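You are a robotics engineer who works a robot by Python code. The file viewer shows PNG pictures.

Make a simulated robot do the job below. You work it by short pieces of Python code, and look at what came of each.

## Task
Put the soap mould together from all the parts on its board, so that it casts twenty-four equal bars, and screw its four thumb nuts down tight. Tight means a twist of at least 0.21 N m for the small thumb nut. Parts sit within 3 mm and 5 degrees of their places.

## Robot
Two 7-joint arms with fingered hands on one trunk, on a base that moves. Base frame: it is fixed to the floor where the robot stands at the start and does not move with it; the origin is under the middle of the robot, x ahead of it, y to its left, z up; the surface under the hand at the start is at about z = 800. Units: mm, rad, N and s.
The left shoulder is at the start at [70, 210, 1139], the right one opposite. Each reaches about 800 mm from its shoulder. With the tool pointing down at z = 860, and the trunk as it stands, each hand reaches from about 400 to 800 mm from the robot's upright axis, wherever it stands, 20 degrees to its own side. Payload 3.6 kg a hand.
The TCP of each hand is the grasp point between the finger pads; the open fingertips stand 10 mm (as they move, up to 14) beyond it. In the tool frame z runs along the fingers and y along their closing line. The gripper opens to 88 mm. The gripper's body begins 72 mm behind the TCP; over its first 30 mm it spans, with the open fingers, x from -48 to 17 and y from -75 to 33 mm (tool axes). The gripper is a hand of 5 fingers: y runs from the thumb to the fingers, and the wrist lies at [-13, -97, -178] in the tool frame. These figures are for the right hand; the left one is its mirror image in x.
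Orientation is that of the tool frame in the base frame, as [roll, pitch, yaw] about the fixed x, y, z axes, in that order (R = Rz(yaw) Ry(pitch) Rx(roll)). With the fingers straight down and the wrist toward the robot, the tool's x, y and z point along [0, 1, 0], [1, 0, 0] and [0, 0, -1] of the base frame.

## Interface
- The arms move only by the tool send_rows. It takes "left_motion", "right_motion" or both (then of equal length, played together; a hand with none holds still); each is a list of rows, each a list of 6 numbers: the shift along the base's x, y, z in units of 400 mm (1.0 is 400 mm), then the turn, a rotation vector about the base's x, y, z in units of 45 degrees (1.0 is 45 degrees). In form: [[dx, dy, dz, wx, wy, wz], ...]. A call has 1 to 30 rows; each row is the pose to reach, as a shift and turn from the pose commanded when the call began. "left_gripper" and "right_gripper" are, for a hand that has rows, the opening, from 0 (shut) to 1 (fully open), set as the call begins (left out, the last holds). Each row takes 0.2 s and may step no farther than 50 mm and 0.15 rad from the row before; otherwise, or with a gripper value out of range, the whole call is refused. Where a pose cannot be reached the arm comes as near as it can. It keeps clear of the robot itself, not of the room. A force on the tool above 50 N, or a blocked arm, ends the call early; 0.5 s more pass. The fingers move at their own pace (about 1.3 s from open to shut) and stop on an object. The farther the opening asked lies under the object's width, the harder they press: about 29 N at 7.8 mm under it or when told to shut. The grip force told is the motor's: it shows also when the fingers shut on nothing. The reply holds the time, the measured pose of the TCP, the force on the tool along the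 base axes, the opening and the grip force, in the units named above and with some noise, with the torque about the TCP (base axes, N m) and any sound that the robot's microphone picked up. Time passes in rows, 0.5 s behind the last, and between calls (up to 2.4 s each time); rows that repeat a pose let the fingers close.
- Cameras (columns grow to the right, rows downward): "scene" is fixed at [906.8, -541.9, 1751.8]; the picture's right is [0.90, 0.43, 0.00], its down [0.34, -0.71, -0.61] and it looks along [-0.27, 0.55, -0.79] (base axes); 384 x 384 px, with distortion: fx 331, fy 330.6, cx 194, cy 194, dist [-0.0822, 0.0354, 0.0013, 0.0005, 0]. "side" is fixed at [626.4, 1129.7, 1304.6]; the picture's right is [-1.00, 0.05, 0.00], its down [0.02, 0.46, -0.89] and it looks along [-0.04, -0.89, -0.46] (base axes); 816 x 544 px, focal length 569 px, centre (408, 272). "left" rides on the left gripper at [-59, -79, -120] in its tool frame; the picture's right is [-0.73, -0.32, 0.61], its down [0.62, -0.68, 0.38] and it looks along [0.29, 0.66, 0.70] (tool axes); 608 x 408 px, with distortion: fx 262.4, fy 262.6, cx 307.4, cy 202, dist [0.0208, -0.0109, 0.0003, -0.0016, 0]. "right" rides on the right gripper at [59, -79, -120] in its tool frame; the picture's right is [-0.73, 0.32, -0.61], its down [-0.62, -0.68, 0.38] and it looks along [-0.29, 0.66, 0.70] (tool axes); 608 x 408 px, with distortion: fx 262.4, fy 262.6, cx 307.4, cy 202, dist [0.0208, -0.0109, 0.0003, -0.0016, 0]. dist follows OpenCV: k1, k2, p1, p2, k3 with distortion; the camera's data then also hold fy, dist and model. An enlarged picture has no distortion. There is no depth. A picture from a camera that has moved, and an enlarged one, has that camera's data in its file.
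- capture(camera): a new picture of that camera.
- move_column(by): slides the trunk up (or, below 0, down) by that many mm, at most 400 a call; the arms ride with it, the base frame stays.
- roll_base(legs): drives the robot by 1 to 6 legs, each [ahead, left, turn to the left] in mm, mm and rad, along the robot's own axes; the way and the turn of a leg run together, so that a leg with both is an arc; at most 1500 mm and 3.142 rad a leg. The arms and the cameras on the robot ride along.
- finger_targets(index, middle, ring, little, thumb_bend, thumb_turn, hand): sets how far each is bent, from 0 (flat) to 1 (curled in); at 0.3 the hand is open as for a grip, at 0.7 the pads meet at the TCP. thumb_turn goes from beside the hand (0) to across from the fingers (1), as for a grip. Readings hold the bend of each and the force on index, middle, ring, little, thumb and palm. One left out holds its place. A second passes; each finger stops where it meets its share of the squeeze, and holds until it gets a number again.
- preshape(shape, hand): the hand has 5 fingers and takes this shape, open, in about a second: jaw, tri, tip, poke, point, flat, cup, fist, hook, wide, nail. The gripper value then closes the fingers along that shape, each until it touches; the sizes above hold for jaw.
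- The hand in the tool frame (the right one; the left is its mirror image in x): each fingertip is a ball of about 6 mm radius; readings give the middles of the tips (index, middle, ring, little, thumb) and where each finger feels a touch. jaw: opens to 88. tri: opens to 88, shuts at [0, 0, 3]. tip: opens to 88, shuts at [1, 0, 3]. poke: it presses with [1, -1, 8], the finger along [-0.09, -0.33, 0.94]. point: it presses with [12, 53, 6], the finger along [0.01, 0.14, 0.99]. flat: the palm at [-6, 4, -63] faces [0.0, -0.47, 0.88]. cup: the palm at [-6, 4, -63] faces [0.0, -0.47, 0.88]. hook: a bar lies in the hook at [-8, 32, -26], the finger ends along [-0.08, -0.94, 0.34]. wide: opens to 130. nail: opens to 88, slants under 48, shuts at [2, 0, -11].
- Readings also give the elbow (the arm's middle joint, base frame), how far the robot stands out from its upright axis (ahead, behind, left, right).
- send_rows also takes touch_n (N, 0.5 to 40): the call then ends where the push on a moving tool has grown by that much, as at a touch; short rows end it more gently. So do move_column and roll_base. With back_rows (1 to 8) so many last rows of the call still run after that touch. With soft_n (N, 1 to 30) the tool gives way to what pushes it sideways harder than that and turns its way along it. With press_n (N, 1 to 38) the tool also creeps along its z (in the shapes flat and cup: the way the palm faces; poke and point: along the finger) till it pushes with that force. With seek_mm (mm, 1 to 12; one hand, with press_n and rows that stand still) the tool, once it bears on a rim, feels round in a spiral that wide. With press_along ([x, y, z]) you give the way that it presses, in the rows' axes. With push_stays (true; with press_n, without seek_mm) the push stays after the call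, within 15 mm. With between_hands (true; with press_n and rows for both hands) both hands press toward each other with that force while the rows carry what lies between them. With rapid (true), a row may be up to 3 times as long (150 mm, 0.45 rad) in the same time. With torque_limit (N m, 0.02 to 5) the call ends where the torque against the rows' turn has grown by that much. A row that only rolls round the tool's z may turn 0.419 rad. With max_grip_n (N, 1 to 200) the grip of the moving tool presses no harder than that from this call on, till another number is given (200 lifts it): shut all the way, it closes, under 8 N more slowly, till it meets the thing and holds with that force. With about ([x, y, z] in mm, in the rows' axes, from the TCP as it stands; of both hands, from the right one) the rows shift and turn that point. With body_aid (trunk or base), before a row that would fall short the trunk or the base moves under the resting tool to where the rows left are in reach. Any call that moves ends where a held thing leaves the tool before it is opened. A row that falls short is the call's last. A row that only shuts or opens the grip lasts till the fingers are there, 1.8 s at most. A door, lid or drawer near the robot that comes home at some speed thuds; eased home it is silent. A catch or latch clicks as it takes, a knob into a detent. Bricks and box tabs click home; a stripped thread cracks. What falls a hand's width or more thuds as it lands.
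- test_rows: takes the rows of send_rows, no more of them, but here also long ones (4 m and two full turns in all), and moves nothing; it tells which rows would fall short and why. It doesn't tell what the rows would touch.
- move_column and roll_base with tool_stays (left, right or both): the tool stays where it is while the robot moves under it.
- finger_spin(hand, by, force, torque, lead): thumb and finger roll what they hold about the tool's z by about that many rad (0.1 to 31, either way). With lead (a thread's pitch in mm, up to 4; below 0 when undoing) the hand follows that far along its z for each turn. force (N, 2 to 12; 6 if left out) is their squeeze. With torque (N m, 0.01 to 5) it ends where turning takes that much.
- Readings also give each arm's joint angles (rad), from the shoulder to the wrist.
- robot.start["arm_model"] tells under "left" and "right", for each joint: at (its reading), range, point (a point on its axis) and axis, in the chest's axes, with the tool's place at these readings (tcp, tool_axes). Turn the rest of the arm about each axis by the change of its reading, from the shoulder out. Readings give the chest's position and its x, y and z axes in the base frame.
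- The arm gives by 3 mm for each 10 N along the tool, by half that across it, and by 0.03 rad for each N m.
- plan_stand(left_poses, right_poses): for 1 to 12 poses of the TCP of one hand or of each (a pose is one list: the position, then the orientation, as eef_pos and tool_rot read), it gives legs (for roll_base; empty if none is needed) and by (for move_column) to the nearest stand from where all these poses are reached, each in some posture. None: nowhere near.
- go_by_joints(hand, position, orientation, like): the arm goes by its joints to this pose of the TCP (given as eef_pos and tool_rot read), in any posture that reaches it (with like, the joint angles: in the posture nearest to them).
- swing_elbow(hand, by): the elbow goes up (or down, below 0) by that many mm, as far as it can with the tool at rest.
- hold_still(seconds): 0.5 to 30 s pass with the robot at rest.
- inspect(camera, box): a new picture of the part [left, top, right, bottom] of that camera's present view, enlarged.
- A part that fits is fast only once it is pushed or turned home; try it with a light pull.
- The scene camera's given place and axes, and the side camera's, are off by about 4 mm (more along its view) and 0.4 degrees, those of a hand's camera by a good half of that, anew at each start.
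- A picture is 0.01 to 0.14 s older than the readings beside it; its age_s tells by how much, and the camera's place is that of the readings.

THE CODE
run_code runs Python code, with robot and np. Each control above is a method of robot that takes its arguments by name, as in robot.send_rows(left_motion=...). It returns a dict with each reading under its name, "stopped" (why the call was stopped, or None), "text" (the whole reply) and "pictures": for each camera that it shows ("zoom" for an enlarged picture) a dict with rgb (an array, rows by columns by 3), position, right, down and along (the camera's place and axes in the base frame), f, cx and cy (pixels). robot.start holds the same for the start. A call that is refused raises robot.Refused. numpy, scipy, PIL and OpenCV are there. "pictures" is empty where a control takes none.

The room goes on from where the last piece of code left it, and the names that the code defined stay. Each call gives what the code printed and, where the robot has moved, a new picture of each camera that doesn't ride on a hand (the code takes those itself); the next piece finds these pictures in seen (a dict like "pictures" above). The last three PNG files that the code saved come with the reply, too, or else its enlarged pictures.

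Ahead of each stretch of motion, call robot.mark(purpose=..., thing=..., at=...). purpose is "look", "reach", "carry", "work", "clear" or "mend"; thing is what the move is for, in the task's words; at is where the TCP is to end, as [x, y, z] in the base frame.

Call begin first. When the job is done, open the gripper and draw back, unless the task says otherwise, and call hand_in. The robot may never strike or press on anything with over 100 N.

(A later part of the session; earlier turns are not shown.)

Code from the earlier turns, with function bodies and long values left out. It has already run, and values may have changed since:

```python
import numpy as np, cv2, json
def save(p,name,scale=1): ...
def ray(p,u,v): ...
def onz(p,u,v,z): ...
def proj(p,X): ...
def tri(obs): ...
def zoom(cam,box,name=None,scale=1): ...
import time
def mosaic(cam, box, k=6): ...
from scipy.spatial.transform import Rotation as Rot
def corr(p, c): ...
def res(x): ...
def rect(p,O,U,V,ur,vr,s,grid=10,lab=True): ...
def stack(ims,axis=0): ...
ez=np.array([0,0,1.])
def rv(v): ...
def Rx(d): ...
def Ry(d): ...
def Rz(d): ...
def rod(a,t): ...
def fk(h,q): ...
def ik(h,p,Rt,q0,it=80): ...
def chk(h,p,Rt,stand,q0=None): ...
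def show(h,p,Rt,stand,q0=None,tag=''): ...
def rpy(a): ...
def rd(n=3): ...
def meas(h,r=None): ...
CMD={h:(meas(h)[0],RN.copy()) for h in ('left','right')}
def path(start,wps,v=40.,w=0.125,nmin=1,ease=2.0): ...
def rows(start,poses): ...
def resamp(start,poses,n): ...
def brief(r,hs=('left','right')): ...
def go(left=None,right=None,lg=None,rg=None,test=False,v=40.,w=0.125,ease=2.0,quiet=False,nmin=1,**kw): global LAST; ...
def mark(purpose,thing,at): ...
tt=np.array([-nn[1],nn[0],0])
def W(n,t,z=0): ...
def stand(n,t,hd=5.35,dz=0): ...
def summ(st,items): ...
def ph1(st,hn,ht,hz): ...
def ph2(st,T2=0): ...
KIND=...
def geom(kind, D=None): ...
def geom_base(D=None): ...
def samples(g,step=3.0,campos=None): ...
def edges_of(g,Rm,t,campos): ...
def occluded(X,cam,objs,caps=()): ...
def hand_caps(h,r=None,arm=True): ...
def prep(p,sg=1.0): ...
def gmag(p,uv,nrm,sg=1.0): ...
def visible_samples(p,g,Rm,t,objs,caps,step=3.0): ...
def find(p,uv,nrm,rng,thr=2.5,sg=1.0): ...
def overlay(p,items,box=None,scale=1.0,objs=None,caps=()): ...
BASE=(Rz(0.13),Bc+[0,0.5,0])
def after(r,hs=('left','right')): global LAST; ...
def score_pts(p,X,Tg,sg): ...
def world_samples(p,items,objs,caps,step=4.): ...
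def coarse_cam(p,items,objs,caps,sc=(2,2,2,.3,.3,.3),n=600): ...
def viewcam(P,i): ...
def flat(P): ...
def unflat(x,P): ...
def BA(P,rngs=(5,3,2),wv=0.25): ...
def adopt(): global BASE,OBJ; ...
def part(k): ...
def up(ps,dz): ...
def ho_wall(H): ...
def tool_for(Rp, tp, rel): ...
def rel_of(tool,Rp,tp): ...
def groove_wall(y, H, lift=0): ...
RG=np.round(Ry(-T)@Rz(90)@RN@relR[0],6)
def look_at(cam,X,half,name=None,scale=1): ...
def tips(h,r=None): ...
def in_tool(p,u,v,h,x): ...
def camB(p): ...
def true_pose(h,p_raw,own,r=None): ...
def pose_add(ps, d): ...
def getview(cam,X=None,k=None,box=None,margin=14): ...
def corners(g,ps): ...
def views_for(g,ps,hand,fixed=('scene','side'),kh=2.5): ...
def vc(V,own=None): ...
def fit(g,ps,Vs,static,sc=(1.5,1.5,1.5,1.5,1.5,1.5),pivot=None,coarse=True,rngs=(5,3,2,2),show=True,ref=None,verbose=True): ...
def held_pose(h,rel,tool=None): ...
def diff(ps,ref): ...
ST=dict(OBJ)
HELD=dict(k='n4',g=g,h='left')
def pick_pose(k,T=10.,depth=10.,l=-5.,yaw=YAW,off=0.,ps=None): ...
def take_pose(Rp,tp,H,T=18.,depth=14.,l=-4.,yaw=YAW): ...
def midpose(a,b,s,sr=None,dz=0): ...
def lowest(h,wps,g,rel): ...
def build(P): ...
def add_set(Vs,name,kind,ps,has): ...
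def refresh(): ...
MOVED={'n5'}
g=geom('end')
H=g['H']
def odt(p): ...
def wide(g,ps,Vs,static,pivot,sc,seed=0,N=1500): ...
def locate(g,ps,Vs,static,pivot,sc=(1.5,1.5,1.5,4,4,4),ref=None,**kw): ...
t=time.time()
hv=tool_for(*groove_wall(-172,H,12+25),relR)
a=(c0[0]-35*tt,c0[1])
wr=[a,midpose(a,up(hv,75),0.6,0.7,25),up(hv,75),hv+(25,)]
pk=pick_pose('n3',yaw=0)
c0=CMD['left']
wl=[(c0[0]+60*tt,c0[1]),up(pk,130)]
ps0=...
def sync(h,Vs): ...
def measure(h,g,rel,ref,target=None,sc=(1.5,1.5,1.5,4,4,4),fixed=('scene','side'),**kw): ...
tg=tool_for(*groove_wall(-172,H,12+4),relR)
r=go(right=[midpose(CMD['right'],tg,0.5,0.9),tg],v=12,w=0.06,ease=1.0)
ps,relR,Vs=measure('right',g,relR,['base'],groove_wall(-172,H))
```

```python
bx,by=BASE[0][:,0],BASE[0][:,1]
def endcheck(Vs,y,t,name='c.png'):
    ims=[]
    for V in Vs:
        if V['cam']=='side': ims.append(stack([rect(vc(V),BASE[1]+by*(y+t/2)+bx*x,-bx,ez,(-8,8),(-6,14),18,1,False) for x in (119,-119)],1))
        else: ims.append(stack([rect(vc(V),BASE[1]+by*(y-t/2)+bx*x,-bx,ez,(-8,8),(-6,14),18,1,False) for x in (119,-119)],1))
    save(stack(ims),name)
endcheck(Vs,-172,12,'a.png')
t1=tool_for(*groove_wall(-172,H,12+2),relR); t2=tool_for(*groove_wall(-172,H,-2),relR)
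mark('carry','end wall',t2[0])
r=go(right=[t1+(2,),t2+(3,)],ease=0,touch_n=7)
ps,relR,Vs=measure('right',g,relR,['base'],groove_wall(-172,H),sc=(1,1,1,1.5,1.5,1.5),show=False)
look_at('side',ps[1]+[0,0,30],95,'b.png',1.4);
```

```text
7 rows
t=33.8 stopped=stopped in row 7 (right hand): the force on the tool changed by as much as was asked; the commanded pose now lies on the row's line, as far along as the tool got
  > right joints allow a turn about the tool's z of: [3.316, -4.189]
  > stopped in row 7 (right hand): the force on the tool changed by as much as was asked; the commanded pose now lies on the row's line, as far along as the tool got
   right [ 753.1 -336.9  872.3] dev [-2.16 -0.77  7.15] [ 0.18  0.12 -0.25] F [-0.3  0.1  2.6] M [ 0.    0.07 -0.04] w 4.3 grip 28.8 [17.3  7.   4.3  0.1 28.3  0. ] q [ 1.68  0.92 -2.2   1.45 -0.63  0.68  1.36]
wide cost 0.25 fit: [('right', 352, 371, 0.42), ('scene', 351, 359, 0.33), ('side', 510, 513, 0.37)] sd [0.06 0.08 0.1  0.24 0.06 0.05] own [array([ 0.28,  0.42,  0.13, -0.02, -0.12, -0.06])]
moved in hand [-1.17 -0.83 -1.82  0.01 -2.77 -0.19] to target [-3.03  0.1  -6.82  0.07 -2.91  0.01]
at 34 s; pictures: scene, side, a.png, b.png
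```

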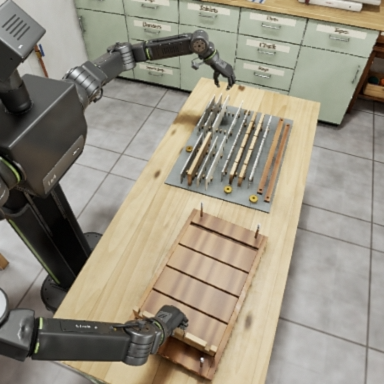

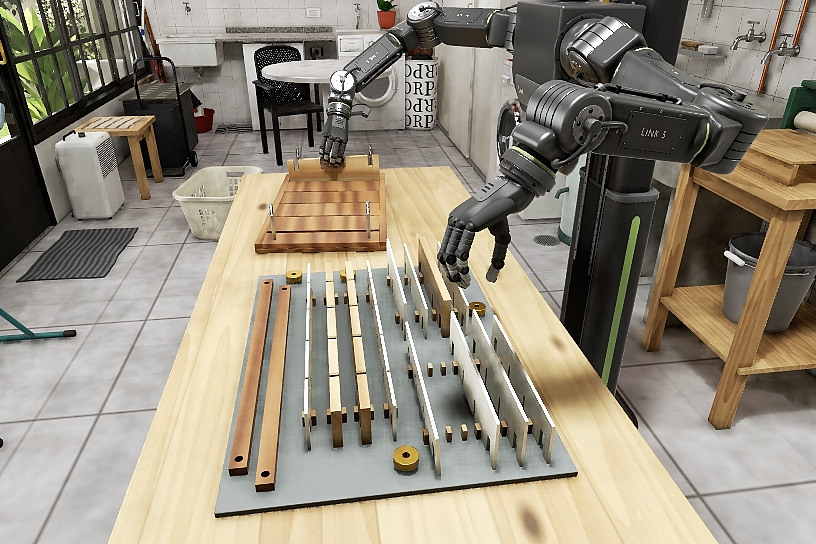

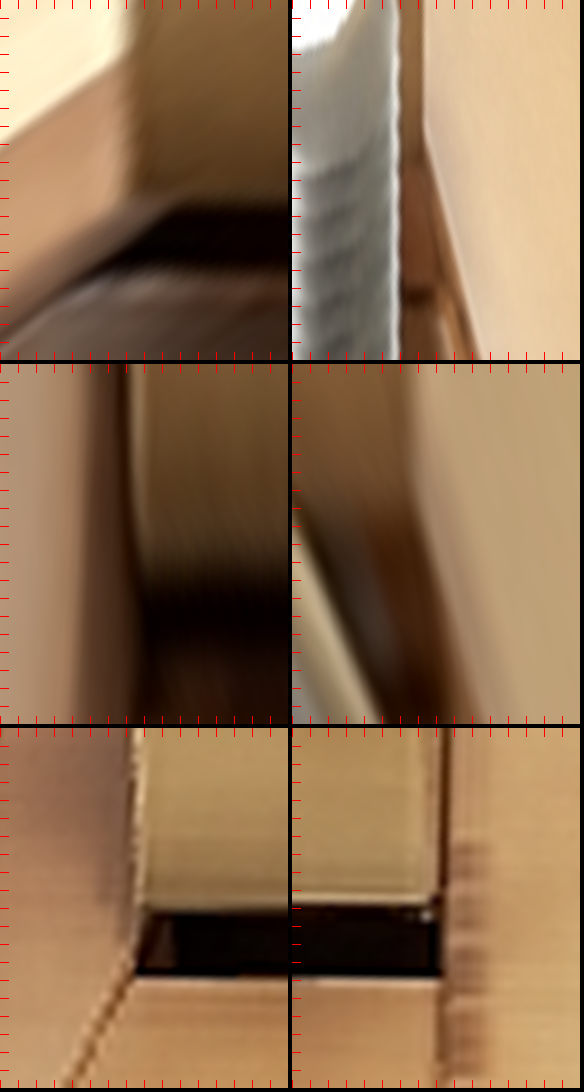

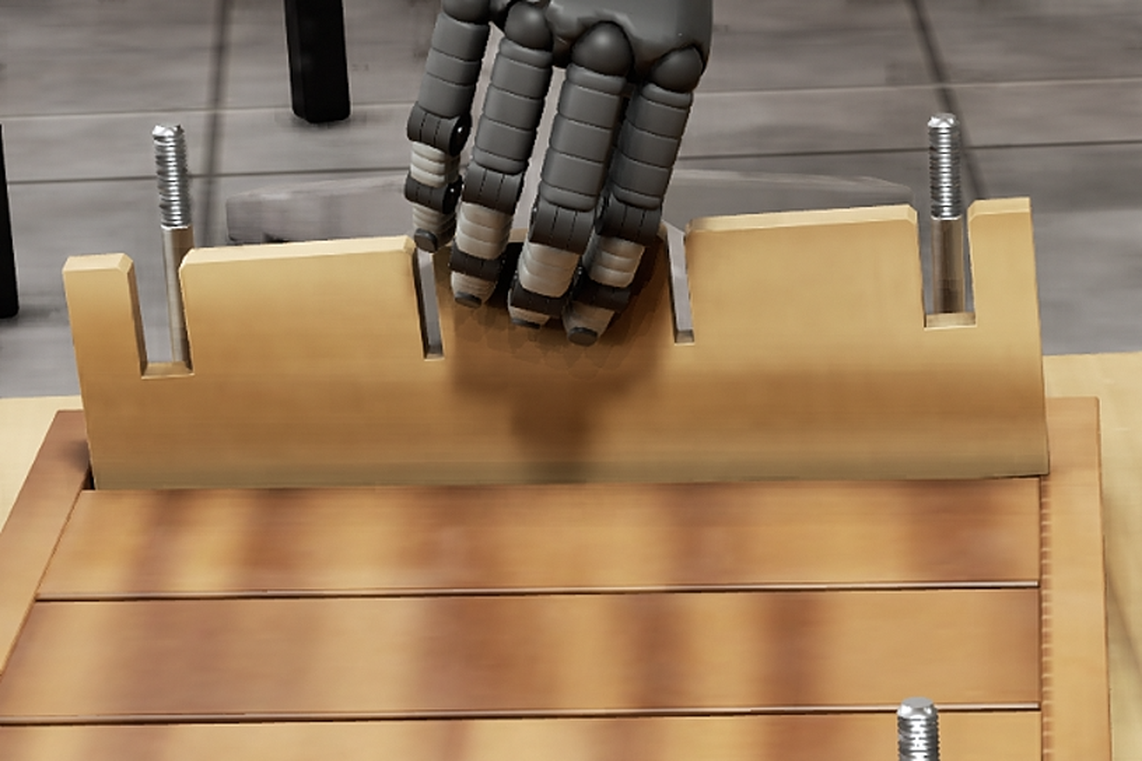

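```python
c0=CMD['right']; t1=(c0[0]+bx*3.0+[0,0,0.5],c0[1]); t2=(c0[0]+bx*2.2+[0,0,-9],Ry(-1.2)@c0[1])
mark('mend','end wall',t2[0])
r=go(right=[t1+(1.5,)],ease=0)
r=go(right=[t2+(2.5,)],ease=0,touch_n=9)
ps,relR,Vs=measure('right',g,relR,['base'],groove_wall(-172,H),sc=(1,1,1,1.5,2,1.5),show=False)
look_at('side',ps[1]+[0,0,30],95,'b.png',1.4);
```

```text
3 rows
t=34.9 stopped=None
  > right joints allow a turn about the tool's z of: [3.316, -4.363]
   right [ 754.7 -337.4  872.7] dev [-1.83 -0.31  0.05] [ 0.13 -0.02  0.07] F [-1.  -0.4  1.1] M [0.01 0.02 0.01] w 4.3 grip 29.0 [17.   6.8  4.3  0.  28.4  0. ] q [ 1.67  0.92 -2.19  1.44 -0.63  0.69  1.36]
4 rows
t=36.2 stopped=stopped in row 4 (right hand): the force on the tool changed by as much as was asked; the commanded pose now lies on the row's line, as far along as the tool got
  > right joints allow a turn about the tool's z of: [3.316, -4.189]
  > stopped in row 4 (right hand): the force on the tool changed by as much as was asked; the commanded pose now lies on the row's line, as far along as the tool got
   right [ 754.9 -337.3  872.4] dev [-0.83 -0.2   9.25] [ 0.17  0.5  -0.05] F [-1.1  0.4  2.5] M [-0.03  0.03  0.03] w 4.8 grip 28.7 [17.7  6.9  4.8  0.1 29.4  0. ] q [ 1.67  0.92 -2.19  1.45 -0.64  0.67  1.36]
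wide cost 0.24 fit: [('right', 350, 366, 0.46), ('scene', 364, 369, 0.36), ('side', 512, 521, 0.37)] sd [0.06 0.08 0.1  0.24 0.06 0.05] own [array([ 0.35,  1.89, -0.42, -0.02,  0.02,  0.03])]
moved in hand [-1.73 -1.44  0.55 -0.18 -0.67 -0.05] to target [-1.18 -0.03 -6.83  0.07 -2.87  0.05]
at 36 s; pictures: scene, side, b.png
```

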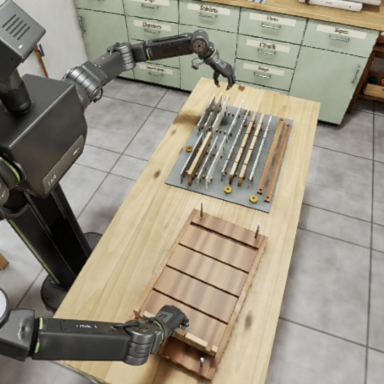

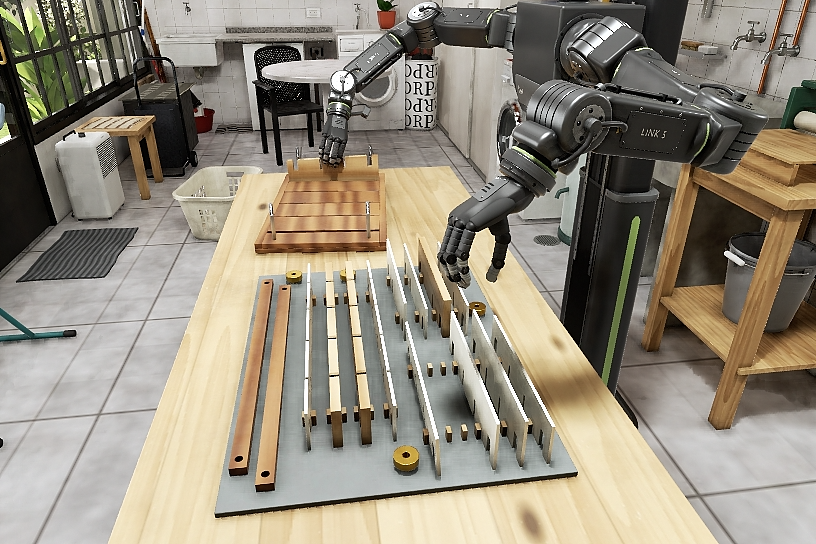

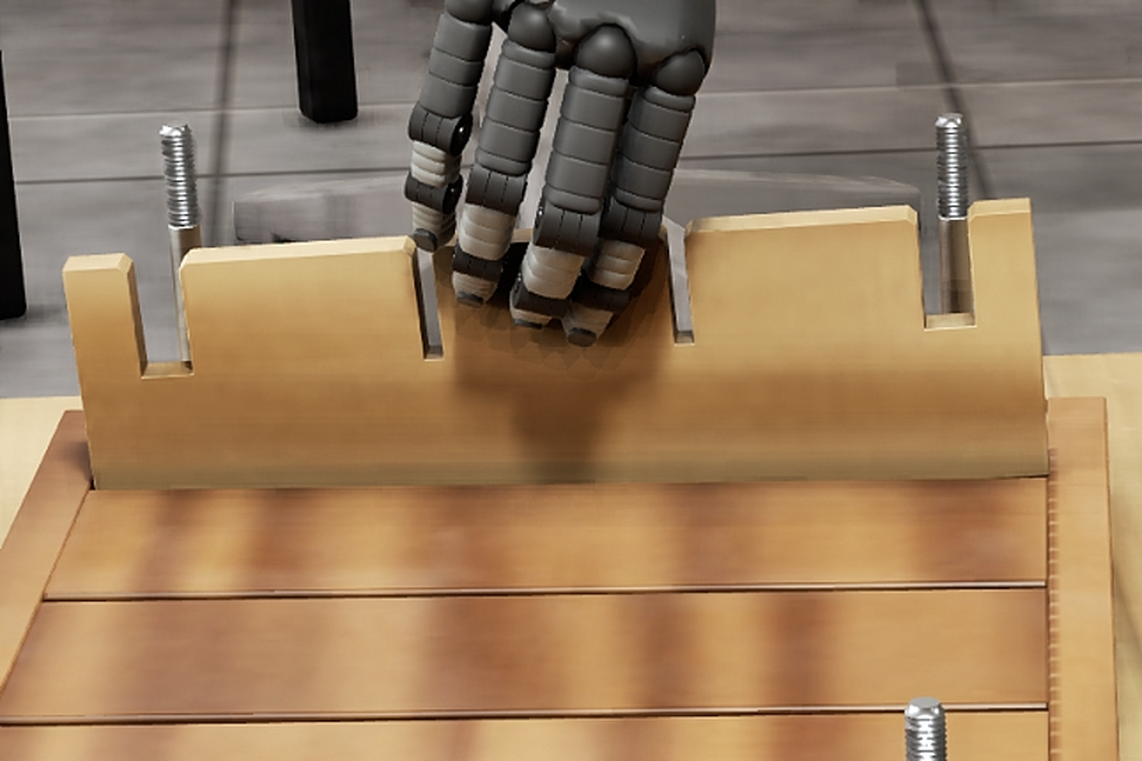

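```python
DZB=0.8
def groove_wall(y,H,lift=0,dx=0,tilt=0):
    Rp=BASE[0]@Ry(tilt)@RG; return Rp,BASE[1]+BASE[0]@[dx,y,-12+DZB+lift]
c0=CMD['right']; t1=(c0[0]+bx*2.6+[0,0,0.3],c0[1]); t2=(c0[0]+bx*0.5+[0,0,-8.5],Ry(-2.2)@c0[1])
mark('mend','end wall',t2[0])
r=go(right=[t1+(1.3,),(t1[0]+[0,0,-2],Ry(-0.8)@c0[1],1.5),t2+(2.5,)],ease=0,touch_n=10)
ps,relR,Vs=measure('right',g,relR,['base'],groove_wall(-172,H),sc=(1,1,1,1.5,2,1.5),show=False)
look_at('side',ps[1]+[0,0,30],95,'b.png',1.4);
```

```text
7 rows
t=38.1 stopped=None
  > right joints allow a turn about the tool's z of: [3.142, -4.189]
   right [ 754.8 -336.7  865.8] dev [-2.16  1.88  1.67] [ 0.06 -0.33  0.06] F [-2.3  0.2  8.4] M [0.02 0.06 0.05] w 4.8 grip 29.2 [17.5  6.7  5.1  0.  29.1  0. ] q [ 1.65  0.94 -2.18  1.47 -0.65  0.62  1.33]
wide cost 0.24 fit: [('right', 341, 354, 0.38), ('scene', 333, 357, 0.37), ('side', 489, 495, 0.32)] sd [0.06 0.09 0.1  0.27 0.06 0.05] own [array([-1.02,  2.15, -0.25, -0.04, -0.11, -0.01])]
moved in hand [-0.22  0.01 -2.01 -0.09  0.4   0.1 ] to target [ 0.45  0.18 -0.04 -0.07  0.02  0.09]
at 38 s; pictures: scene, side, b.png
```

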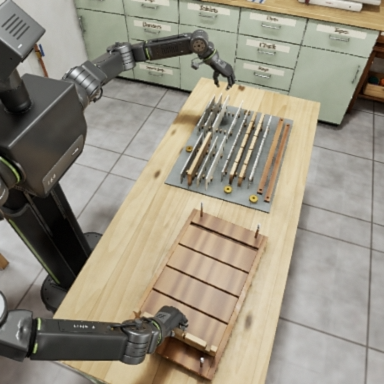

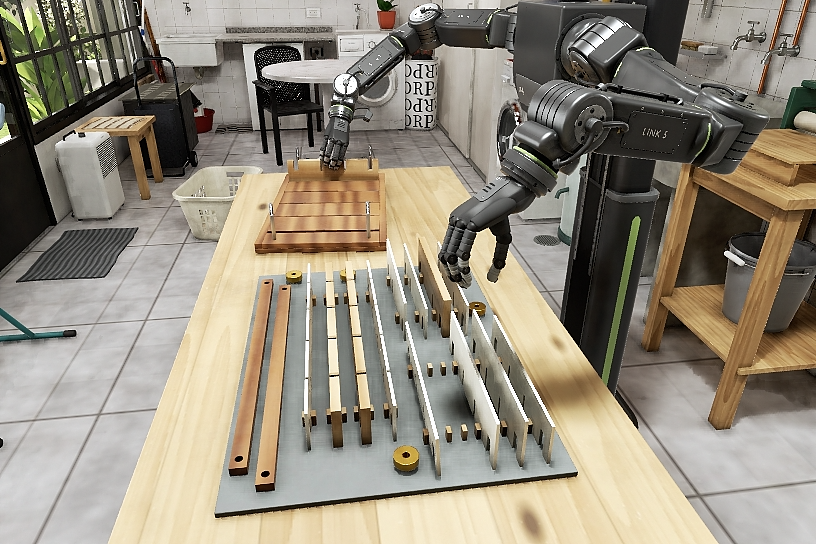

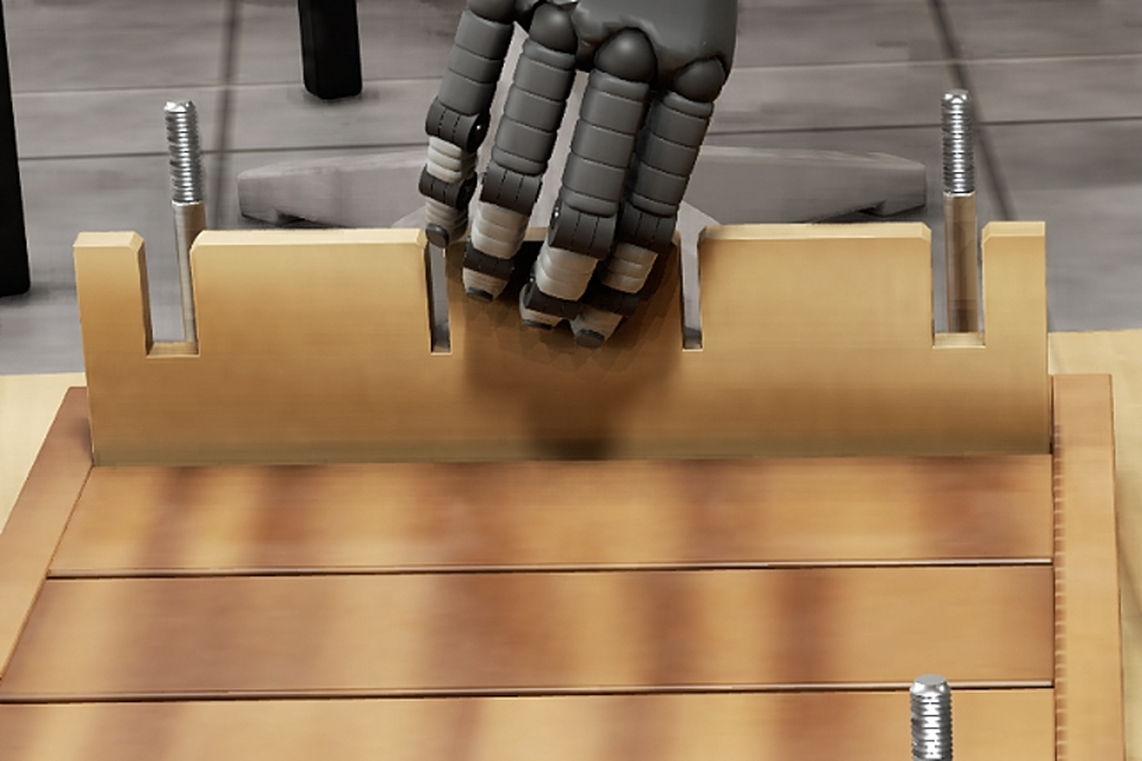

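```python
ST['n4']=(g,)+ps; MOVED.add('n4'); PLACED={'n4':-172}
add_set(Vs,'h2','end',ps,['base'])
c0=CMD['right']; mark('clear','end wall',c0[0]+[0,0,90])
r=go(right=[c0],rg=26/88,quiet=True)
r=robot.preshape(shape='tri',hand='left'); LAST=r; brief(r,['left']); print(np.array(r['left_fingertips']))
pk=pick_pose('n3',yaw=0,depth=9,l=-2)
preR=take_pose(*ho_wall(H),H,yaw=0); preR=(preR[0]-45*tt,preR[1])
wr=[up(c0,60)+(25,),midpose(up(c0,60),preR,0.55,0.6,20),(preR[0]-50*tt,preR[1])]
mark('reach','cross wall',pk[0])
r=go(left=[up(pk,35)],right=wr,lg=14/88); print(np.array(r['left_fingertips']))
z=look_at('side',pk[0]+[0,0,55],55,'a.png',1.4); z=look_at('scene',pk[0]+[0,0,55],70,'b.png',2.2)
```

```text
t=41.4 stopped=None
   left [518.3 543.  994.3] dev [-0.78  1.14 -0.25] [-0.17  0.24  0.24] F [ 0.3 -0.5  0.2] M [-0.03  0.01 -0.01] w 79.5 grip 0.2 [0. 0. 0. 0. 0. 0.] q [-0.7   1.26  0.94  1.51  1.37 -1.11 -0.37]
[[ -6.5  49.7   1.6]
 [  7.9  48.8   3.3]
 [ 20.6  -6.  -43.8]
 [ 31.3  -7.5 -49.1]
 [ -0.2 -48.8   1.1]]
22 rows
t=47.2 stopped=None
  > left joints allow a turn about the tool's z of: [0.524, -1.396]
  > right joints allow a turn about the tool's z of: [2.618, -2.269]
   left [517.6 546.1 899.3] dev [-1.18  1.25 -1.25] [-0.17  0.24  0.24] F [-1.   1.   0.5] M [-0.02 -0.02  0.01] w 15.0 grip 0.2 [0.  0.1 0.  0.  0.  0. ] q [-0.7   1.25  0.67  1.44  1.42 -0.83 -0.41]
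   right [ 668.8 -110.9 1077.2] dev [ 0.36  1.97 -1.8 ] [-0.26 -0.12 -0.14] F [-0.1  0.   0.3] M [ 0.   -0.03 -0.04] w 26.5 grip 0.1 [0.  0.  0.1 0.  0.1 0. ] q [ 1.48  1.01 -1.7   2.2   0.24 -0.33  2.61]
[[ -7.6  12.7   2.5]
 [  7.1  12.5   2.5]
 [ 21.   -5.7 -46.1]
 [ 31.1  -6.9 -52.4]
 [ -0.5 -13.4   2.4]]
at 47 s; pictures: scene, side, a.png, b.png
```

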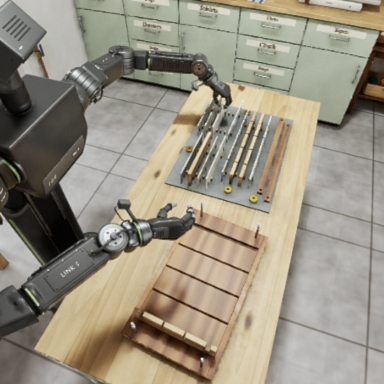

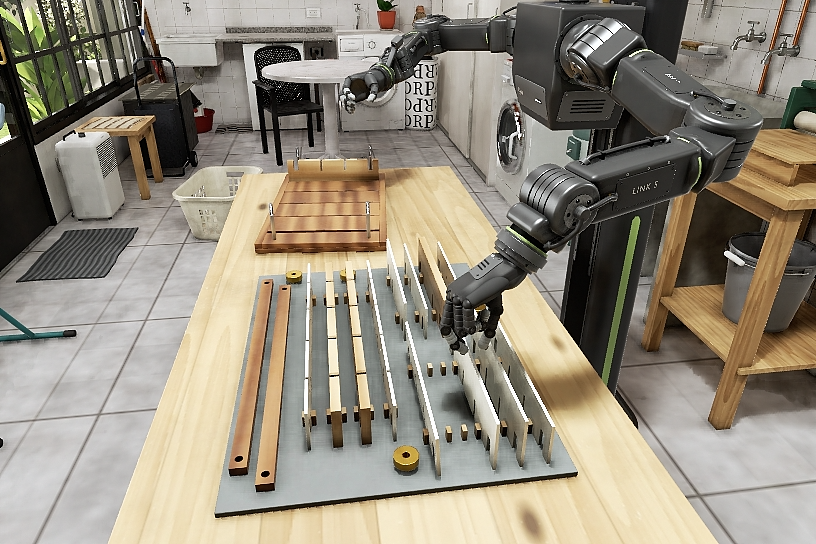

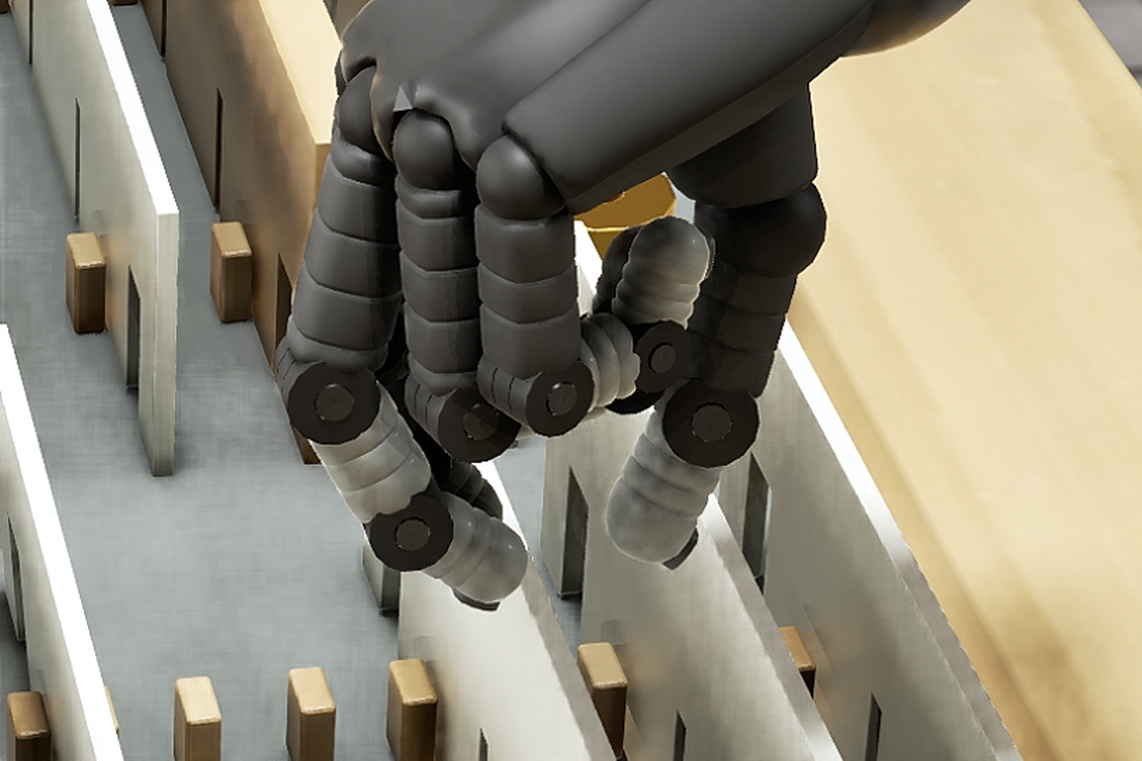

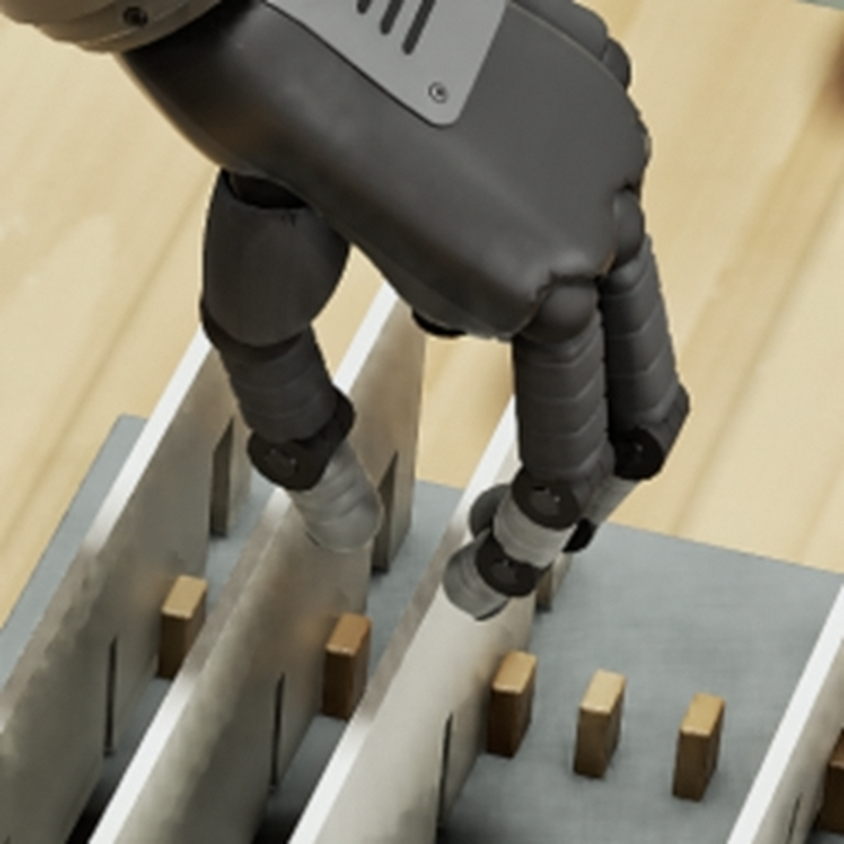

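```python
def rebase(h,a=0.5):
    # blend the tracked command toward the measured pose
    m=meas(h); c=CMD[h]; CMD[h]=(c[0]+a*(m[0]-c[0]),rv(a*Rot.from_matrix(m[1]@c[1].T).as_rotvec())@c[1])
def grab(k,pk,thing,lift=85,h='left',touch=4):
    global HELD
    rebase(h,0.6); mark('reach',thing,pk[0]); kw={h:[pk+(10,)]}
    r=go(**kw,touch_n=touch,ease=1.0,quiet=True)
    if r['stopped']: brief(r,[h]); return None
    r=go(**{h:[CMD[h]],('lg' if h=='left' else 'rg'):0}); print(np.array(r[h+'_fingertips'])[[0,1,4]])
    if r[h+'_finger forces'][4]<10: return None
    gk,Rp,tp=ST.pop(k); rel=rel_of(CMD[h],Rp,tp); HELD=dict(k=k,g=gk,rel=rel)
    if lift:
        mark('carry',thing,up(pk,lift)[0]); r=go(**{h:[up(pk,20)+(12,),up(pk,lift)]},ease=1.5); print(np.array(r[h+'_fingertips'])[[0,1,4]])
    return gk,rel
pk=pick_pose('n3',yaw=0,depth=11,l=-1)
res=grab('n3',pk,'cross wall')
if res:
    g,rel=res; H=g['H']
    ps,rel,Vs=measure('left',g,rel,['L1','L2','f4','n2','n1'])
```

```text
2 rows
t=51.3 stopped=None
  > left joints allow a turn about the tool's z of: [0.873, -1.396]
   left [519.2 546.1 864.3] dev [0.51 0.26 0.75] [-0.16  0.13  0.16] F [1.3 0.2 0.3] M [-0.01 -0.04 -0.06] w 0.0 grip 29.6 [12.6 14.5  0.1  0.  26.6  0. ] q [-0.64  1.26  0.51  1.39  1.45 -0.72 -0.44]
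[[-6.4  3.8  2.3]
 [ 8.2  4.3  3. ]
 [ 0.2 -6.4  2.1]]
5 rows
t=52.9 stopped=None
  > left joints allow a turn about the tool's z of: [1.047, -2.793]
   left [518.5 546.8 949.4] dev [-0.19  0.96  0.85] [-0.17  0.24  0.24] F [ 0.2 -0.1 -1.1] M [-0.01  0.    0.  ] w 0.0 grip 28.9 [13.5 13.7  0.   0.  27.   0. ] q [-0.7   1.25  0.83  1.48  1.39 -0.98 -0.4 ]
[[-6.4  3.8  2.3]
 [ 8.2  4.3  3. ]
 [ 0.2 -6.4  2.1]]
wide cost 0.20 fit: [('left', 385, 427, 0.33), ('scene', 347, 355, 0.26), ('side', 395, 415, 0.33)] sd [0.07 0.14 0.13 0.06 0.08 0.03] own [array([ 0.38,  1.28,  0.79,  0.  , -0.01,  0.01])]
moved in hand [ 0.05 -1.9   0.39  3.75  0.21  3.34] to target
at 53 s; pictures: scene, side, a.png, b.png
```

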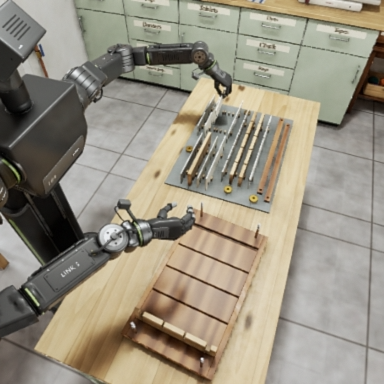

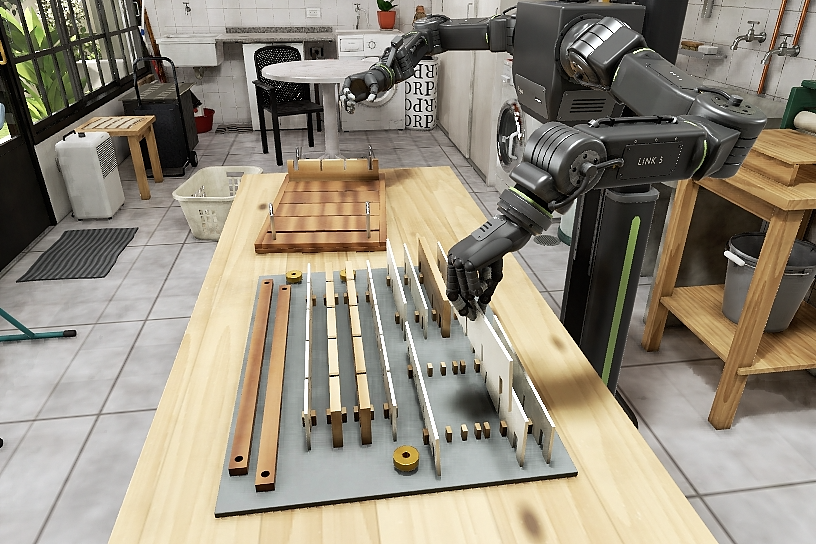

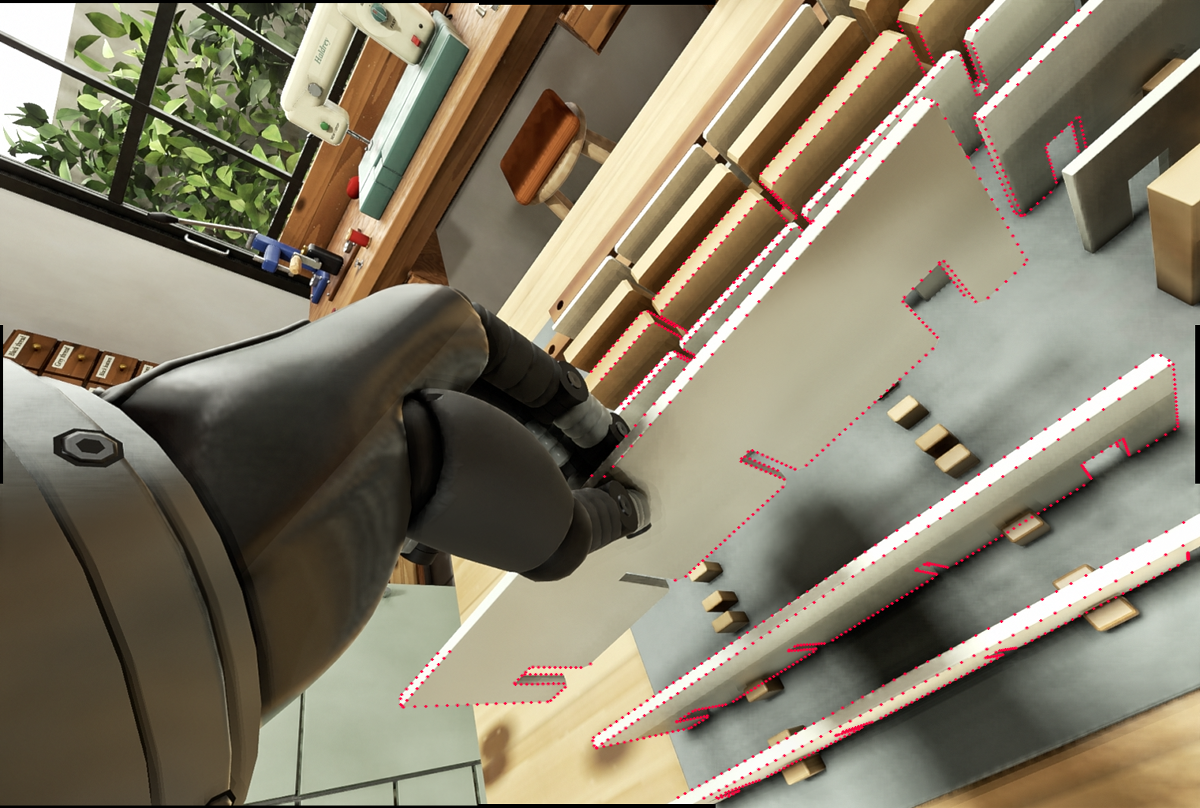

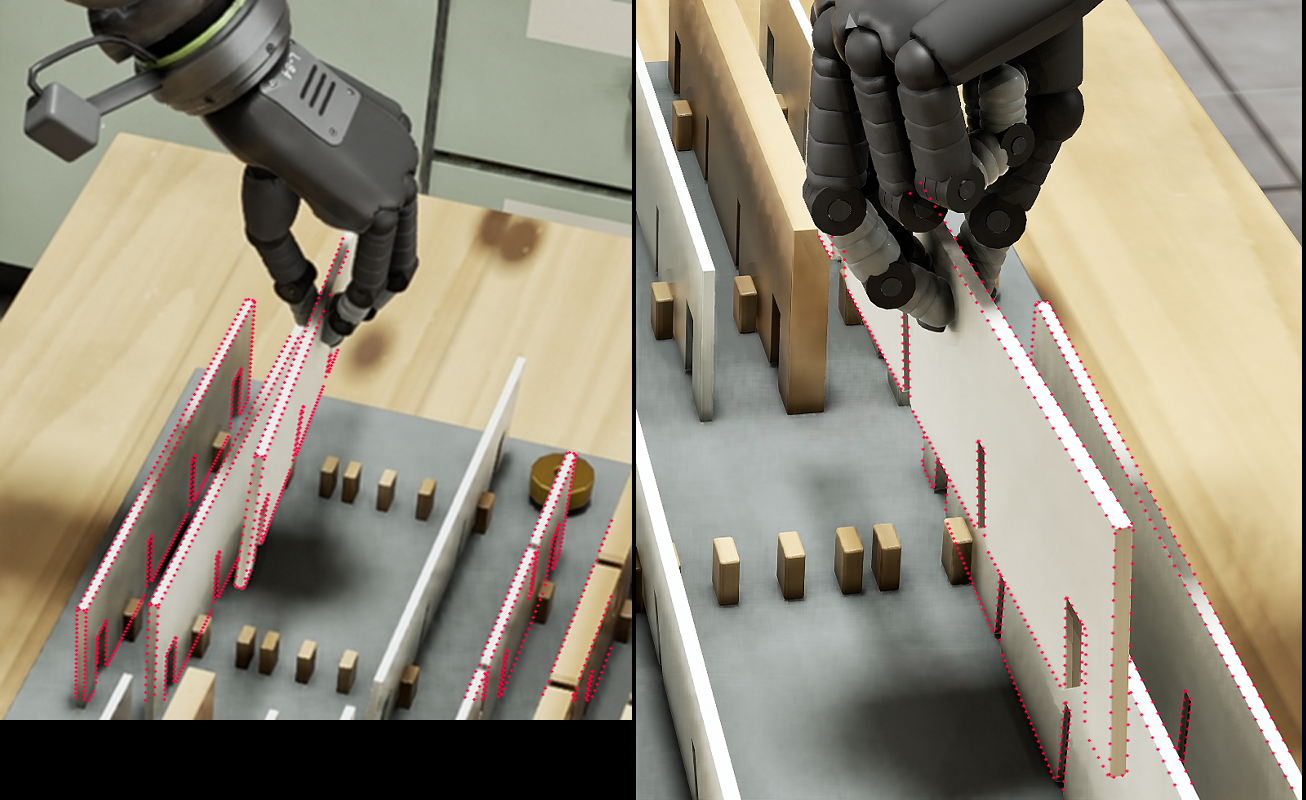

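```python
def to_handover(g,rel,first=False):
    H=g['H']; hoL=tool_for(*ho_wall(H),rel); hoR=take_pose(*ho_wall(H),H,yaw=0,l=-1,depth=13); preR=(hoR[0]-35*tt,hoR[1])
    wl=[midpose(CMD['left'],hoL,0.3,0.2,55),hoL]; lo=lowest('left',wl,g,rel); print('lowest',lo[2:].min())
    r=go(left=wl,right=[preR],test=True)
    if 'every row' not in r['text']: return None
    mark('carry',NAME[HELD['k']],hoL[0])
    r=go(left=wl,right=[preR],rg=(g['t']+16)/88)
    if r['stopped']: return None
    ps0=held_pose('left',rel); Vs=views_for(g,ps0,'left')+[getview('right',box=[0,0,608,408],k=2)]
    ps=locate(g,ps0,Vs,ST.values(),meas('left')[0],ref=[]); sync('left',Vs); sync('right',Vs); print('moved in hand',diff(ps,ps0),'to plan',diff(ps,ho_wall(H)))
    return ps,Vs
NAME={k:{'div':'divider','cross':'cross wall','end':'end wall','lthin':'long divider','lthick':'side wall','bar':'clamp bar'}[KIND[k]] for k in KIND}
r=robot.preshape(shape='tri',hand='right'); LAST=r
res=to_handover(g,rel)
```

```text
lowest 916.0
17 rows; every row is in reach
left fingertips at the last pose, as now bent (base frame): [[660.0, 18.0, 1083.0], [660.0, 20.0, 1069.0], [643.0, 78.0, 1066.0], [642.0, 83.0, 1057.0], [650.0, 18.0, 1076.0]]
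right fingertips at the last pose, as now bent (base frame): [[710.0, -43.0, 1081.0], [711.0, -47.0, 1067.0], [660.0, -100.0, 1068.0], [661.0, -107.0, 1060.0], [614.0, -55.0, 1074.0]]
17 rows
t=59.1 stopped=None
  > left joints allow a turn about the tool's z of: [0.0, -2.618]
  > right joints allow a turn about the tool's z of: [2.793, -6.283]
   left [ 656.1   21.3 1076.3] dev [ 1.64 -2.03  0.38] [ 0.24 -0.34  0.25] F [-0.2 -0.4 -1.5] M [-0.04  0.04  0.  ] w 0.0 grip 29.6 [12.1 15.   0.1  0.1 27.3  0. ] q [ 0.32  0.98 -0.43  2.18  1.29 -0.38  1.19]
   right [ 663.3  -54.1 1073.8] dev [ 0.37  0.03 -2.2 ] [-0.09 -0.04 -0.1 ] F [ 0.  -0.6 -0.1] M [ 0.01  0.01 -0.02] w 19.7 grip 0.0 [0.  0.  0.1 0.  0.  0. ] q [ 1.37  0.82 -1.59  2.16  0.21 -0.49  2.6 ]
wide cost 0.38 fit: [('left', 428, 436, 0.35), ('scene', 394, 399, 0.29), ('side', 388, 403, 0.21), ('right', 224, 430, 0.73)] sd [0.08 0.28 0.25 0.13 0.04 0.09] own [array([ 0.14,  0.35, -0.03, -0.01, -0.03,  0.03]), array([ 0.51, -0.44,  0.37,  0.16,  0.08, -0.08])]
moved in hand [ 1.42  0.1  -0.82  2.32 -2.76  0.85] to plan [ 0.99 -1.31 -2.99  2.05 -2.97  0.5 ]
at 59 s; pictures: scene, side, a.png, b.png
```

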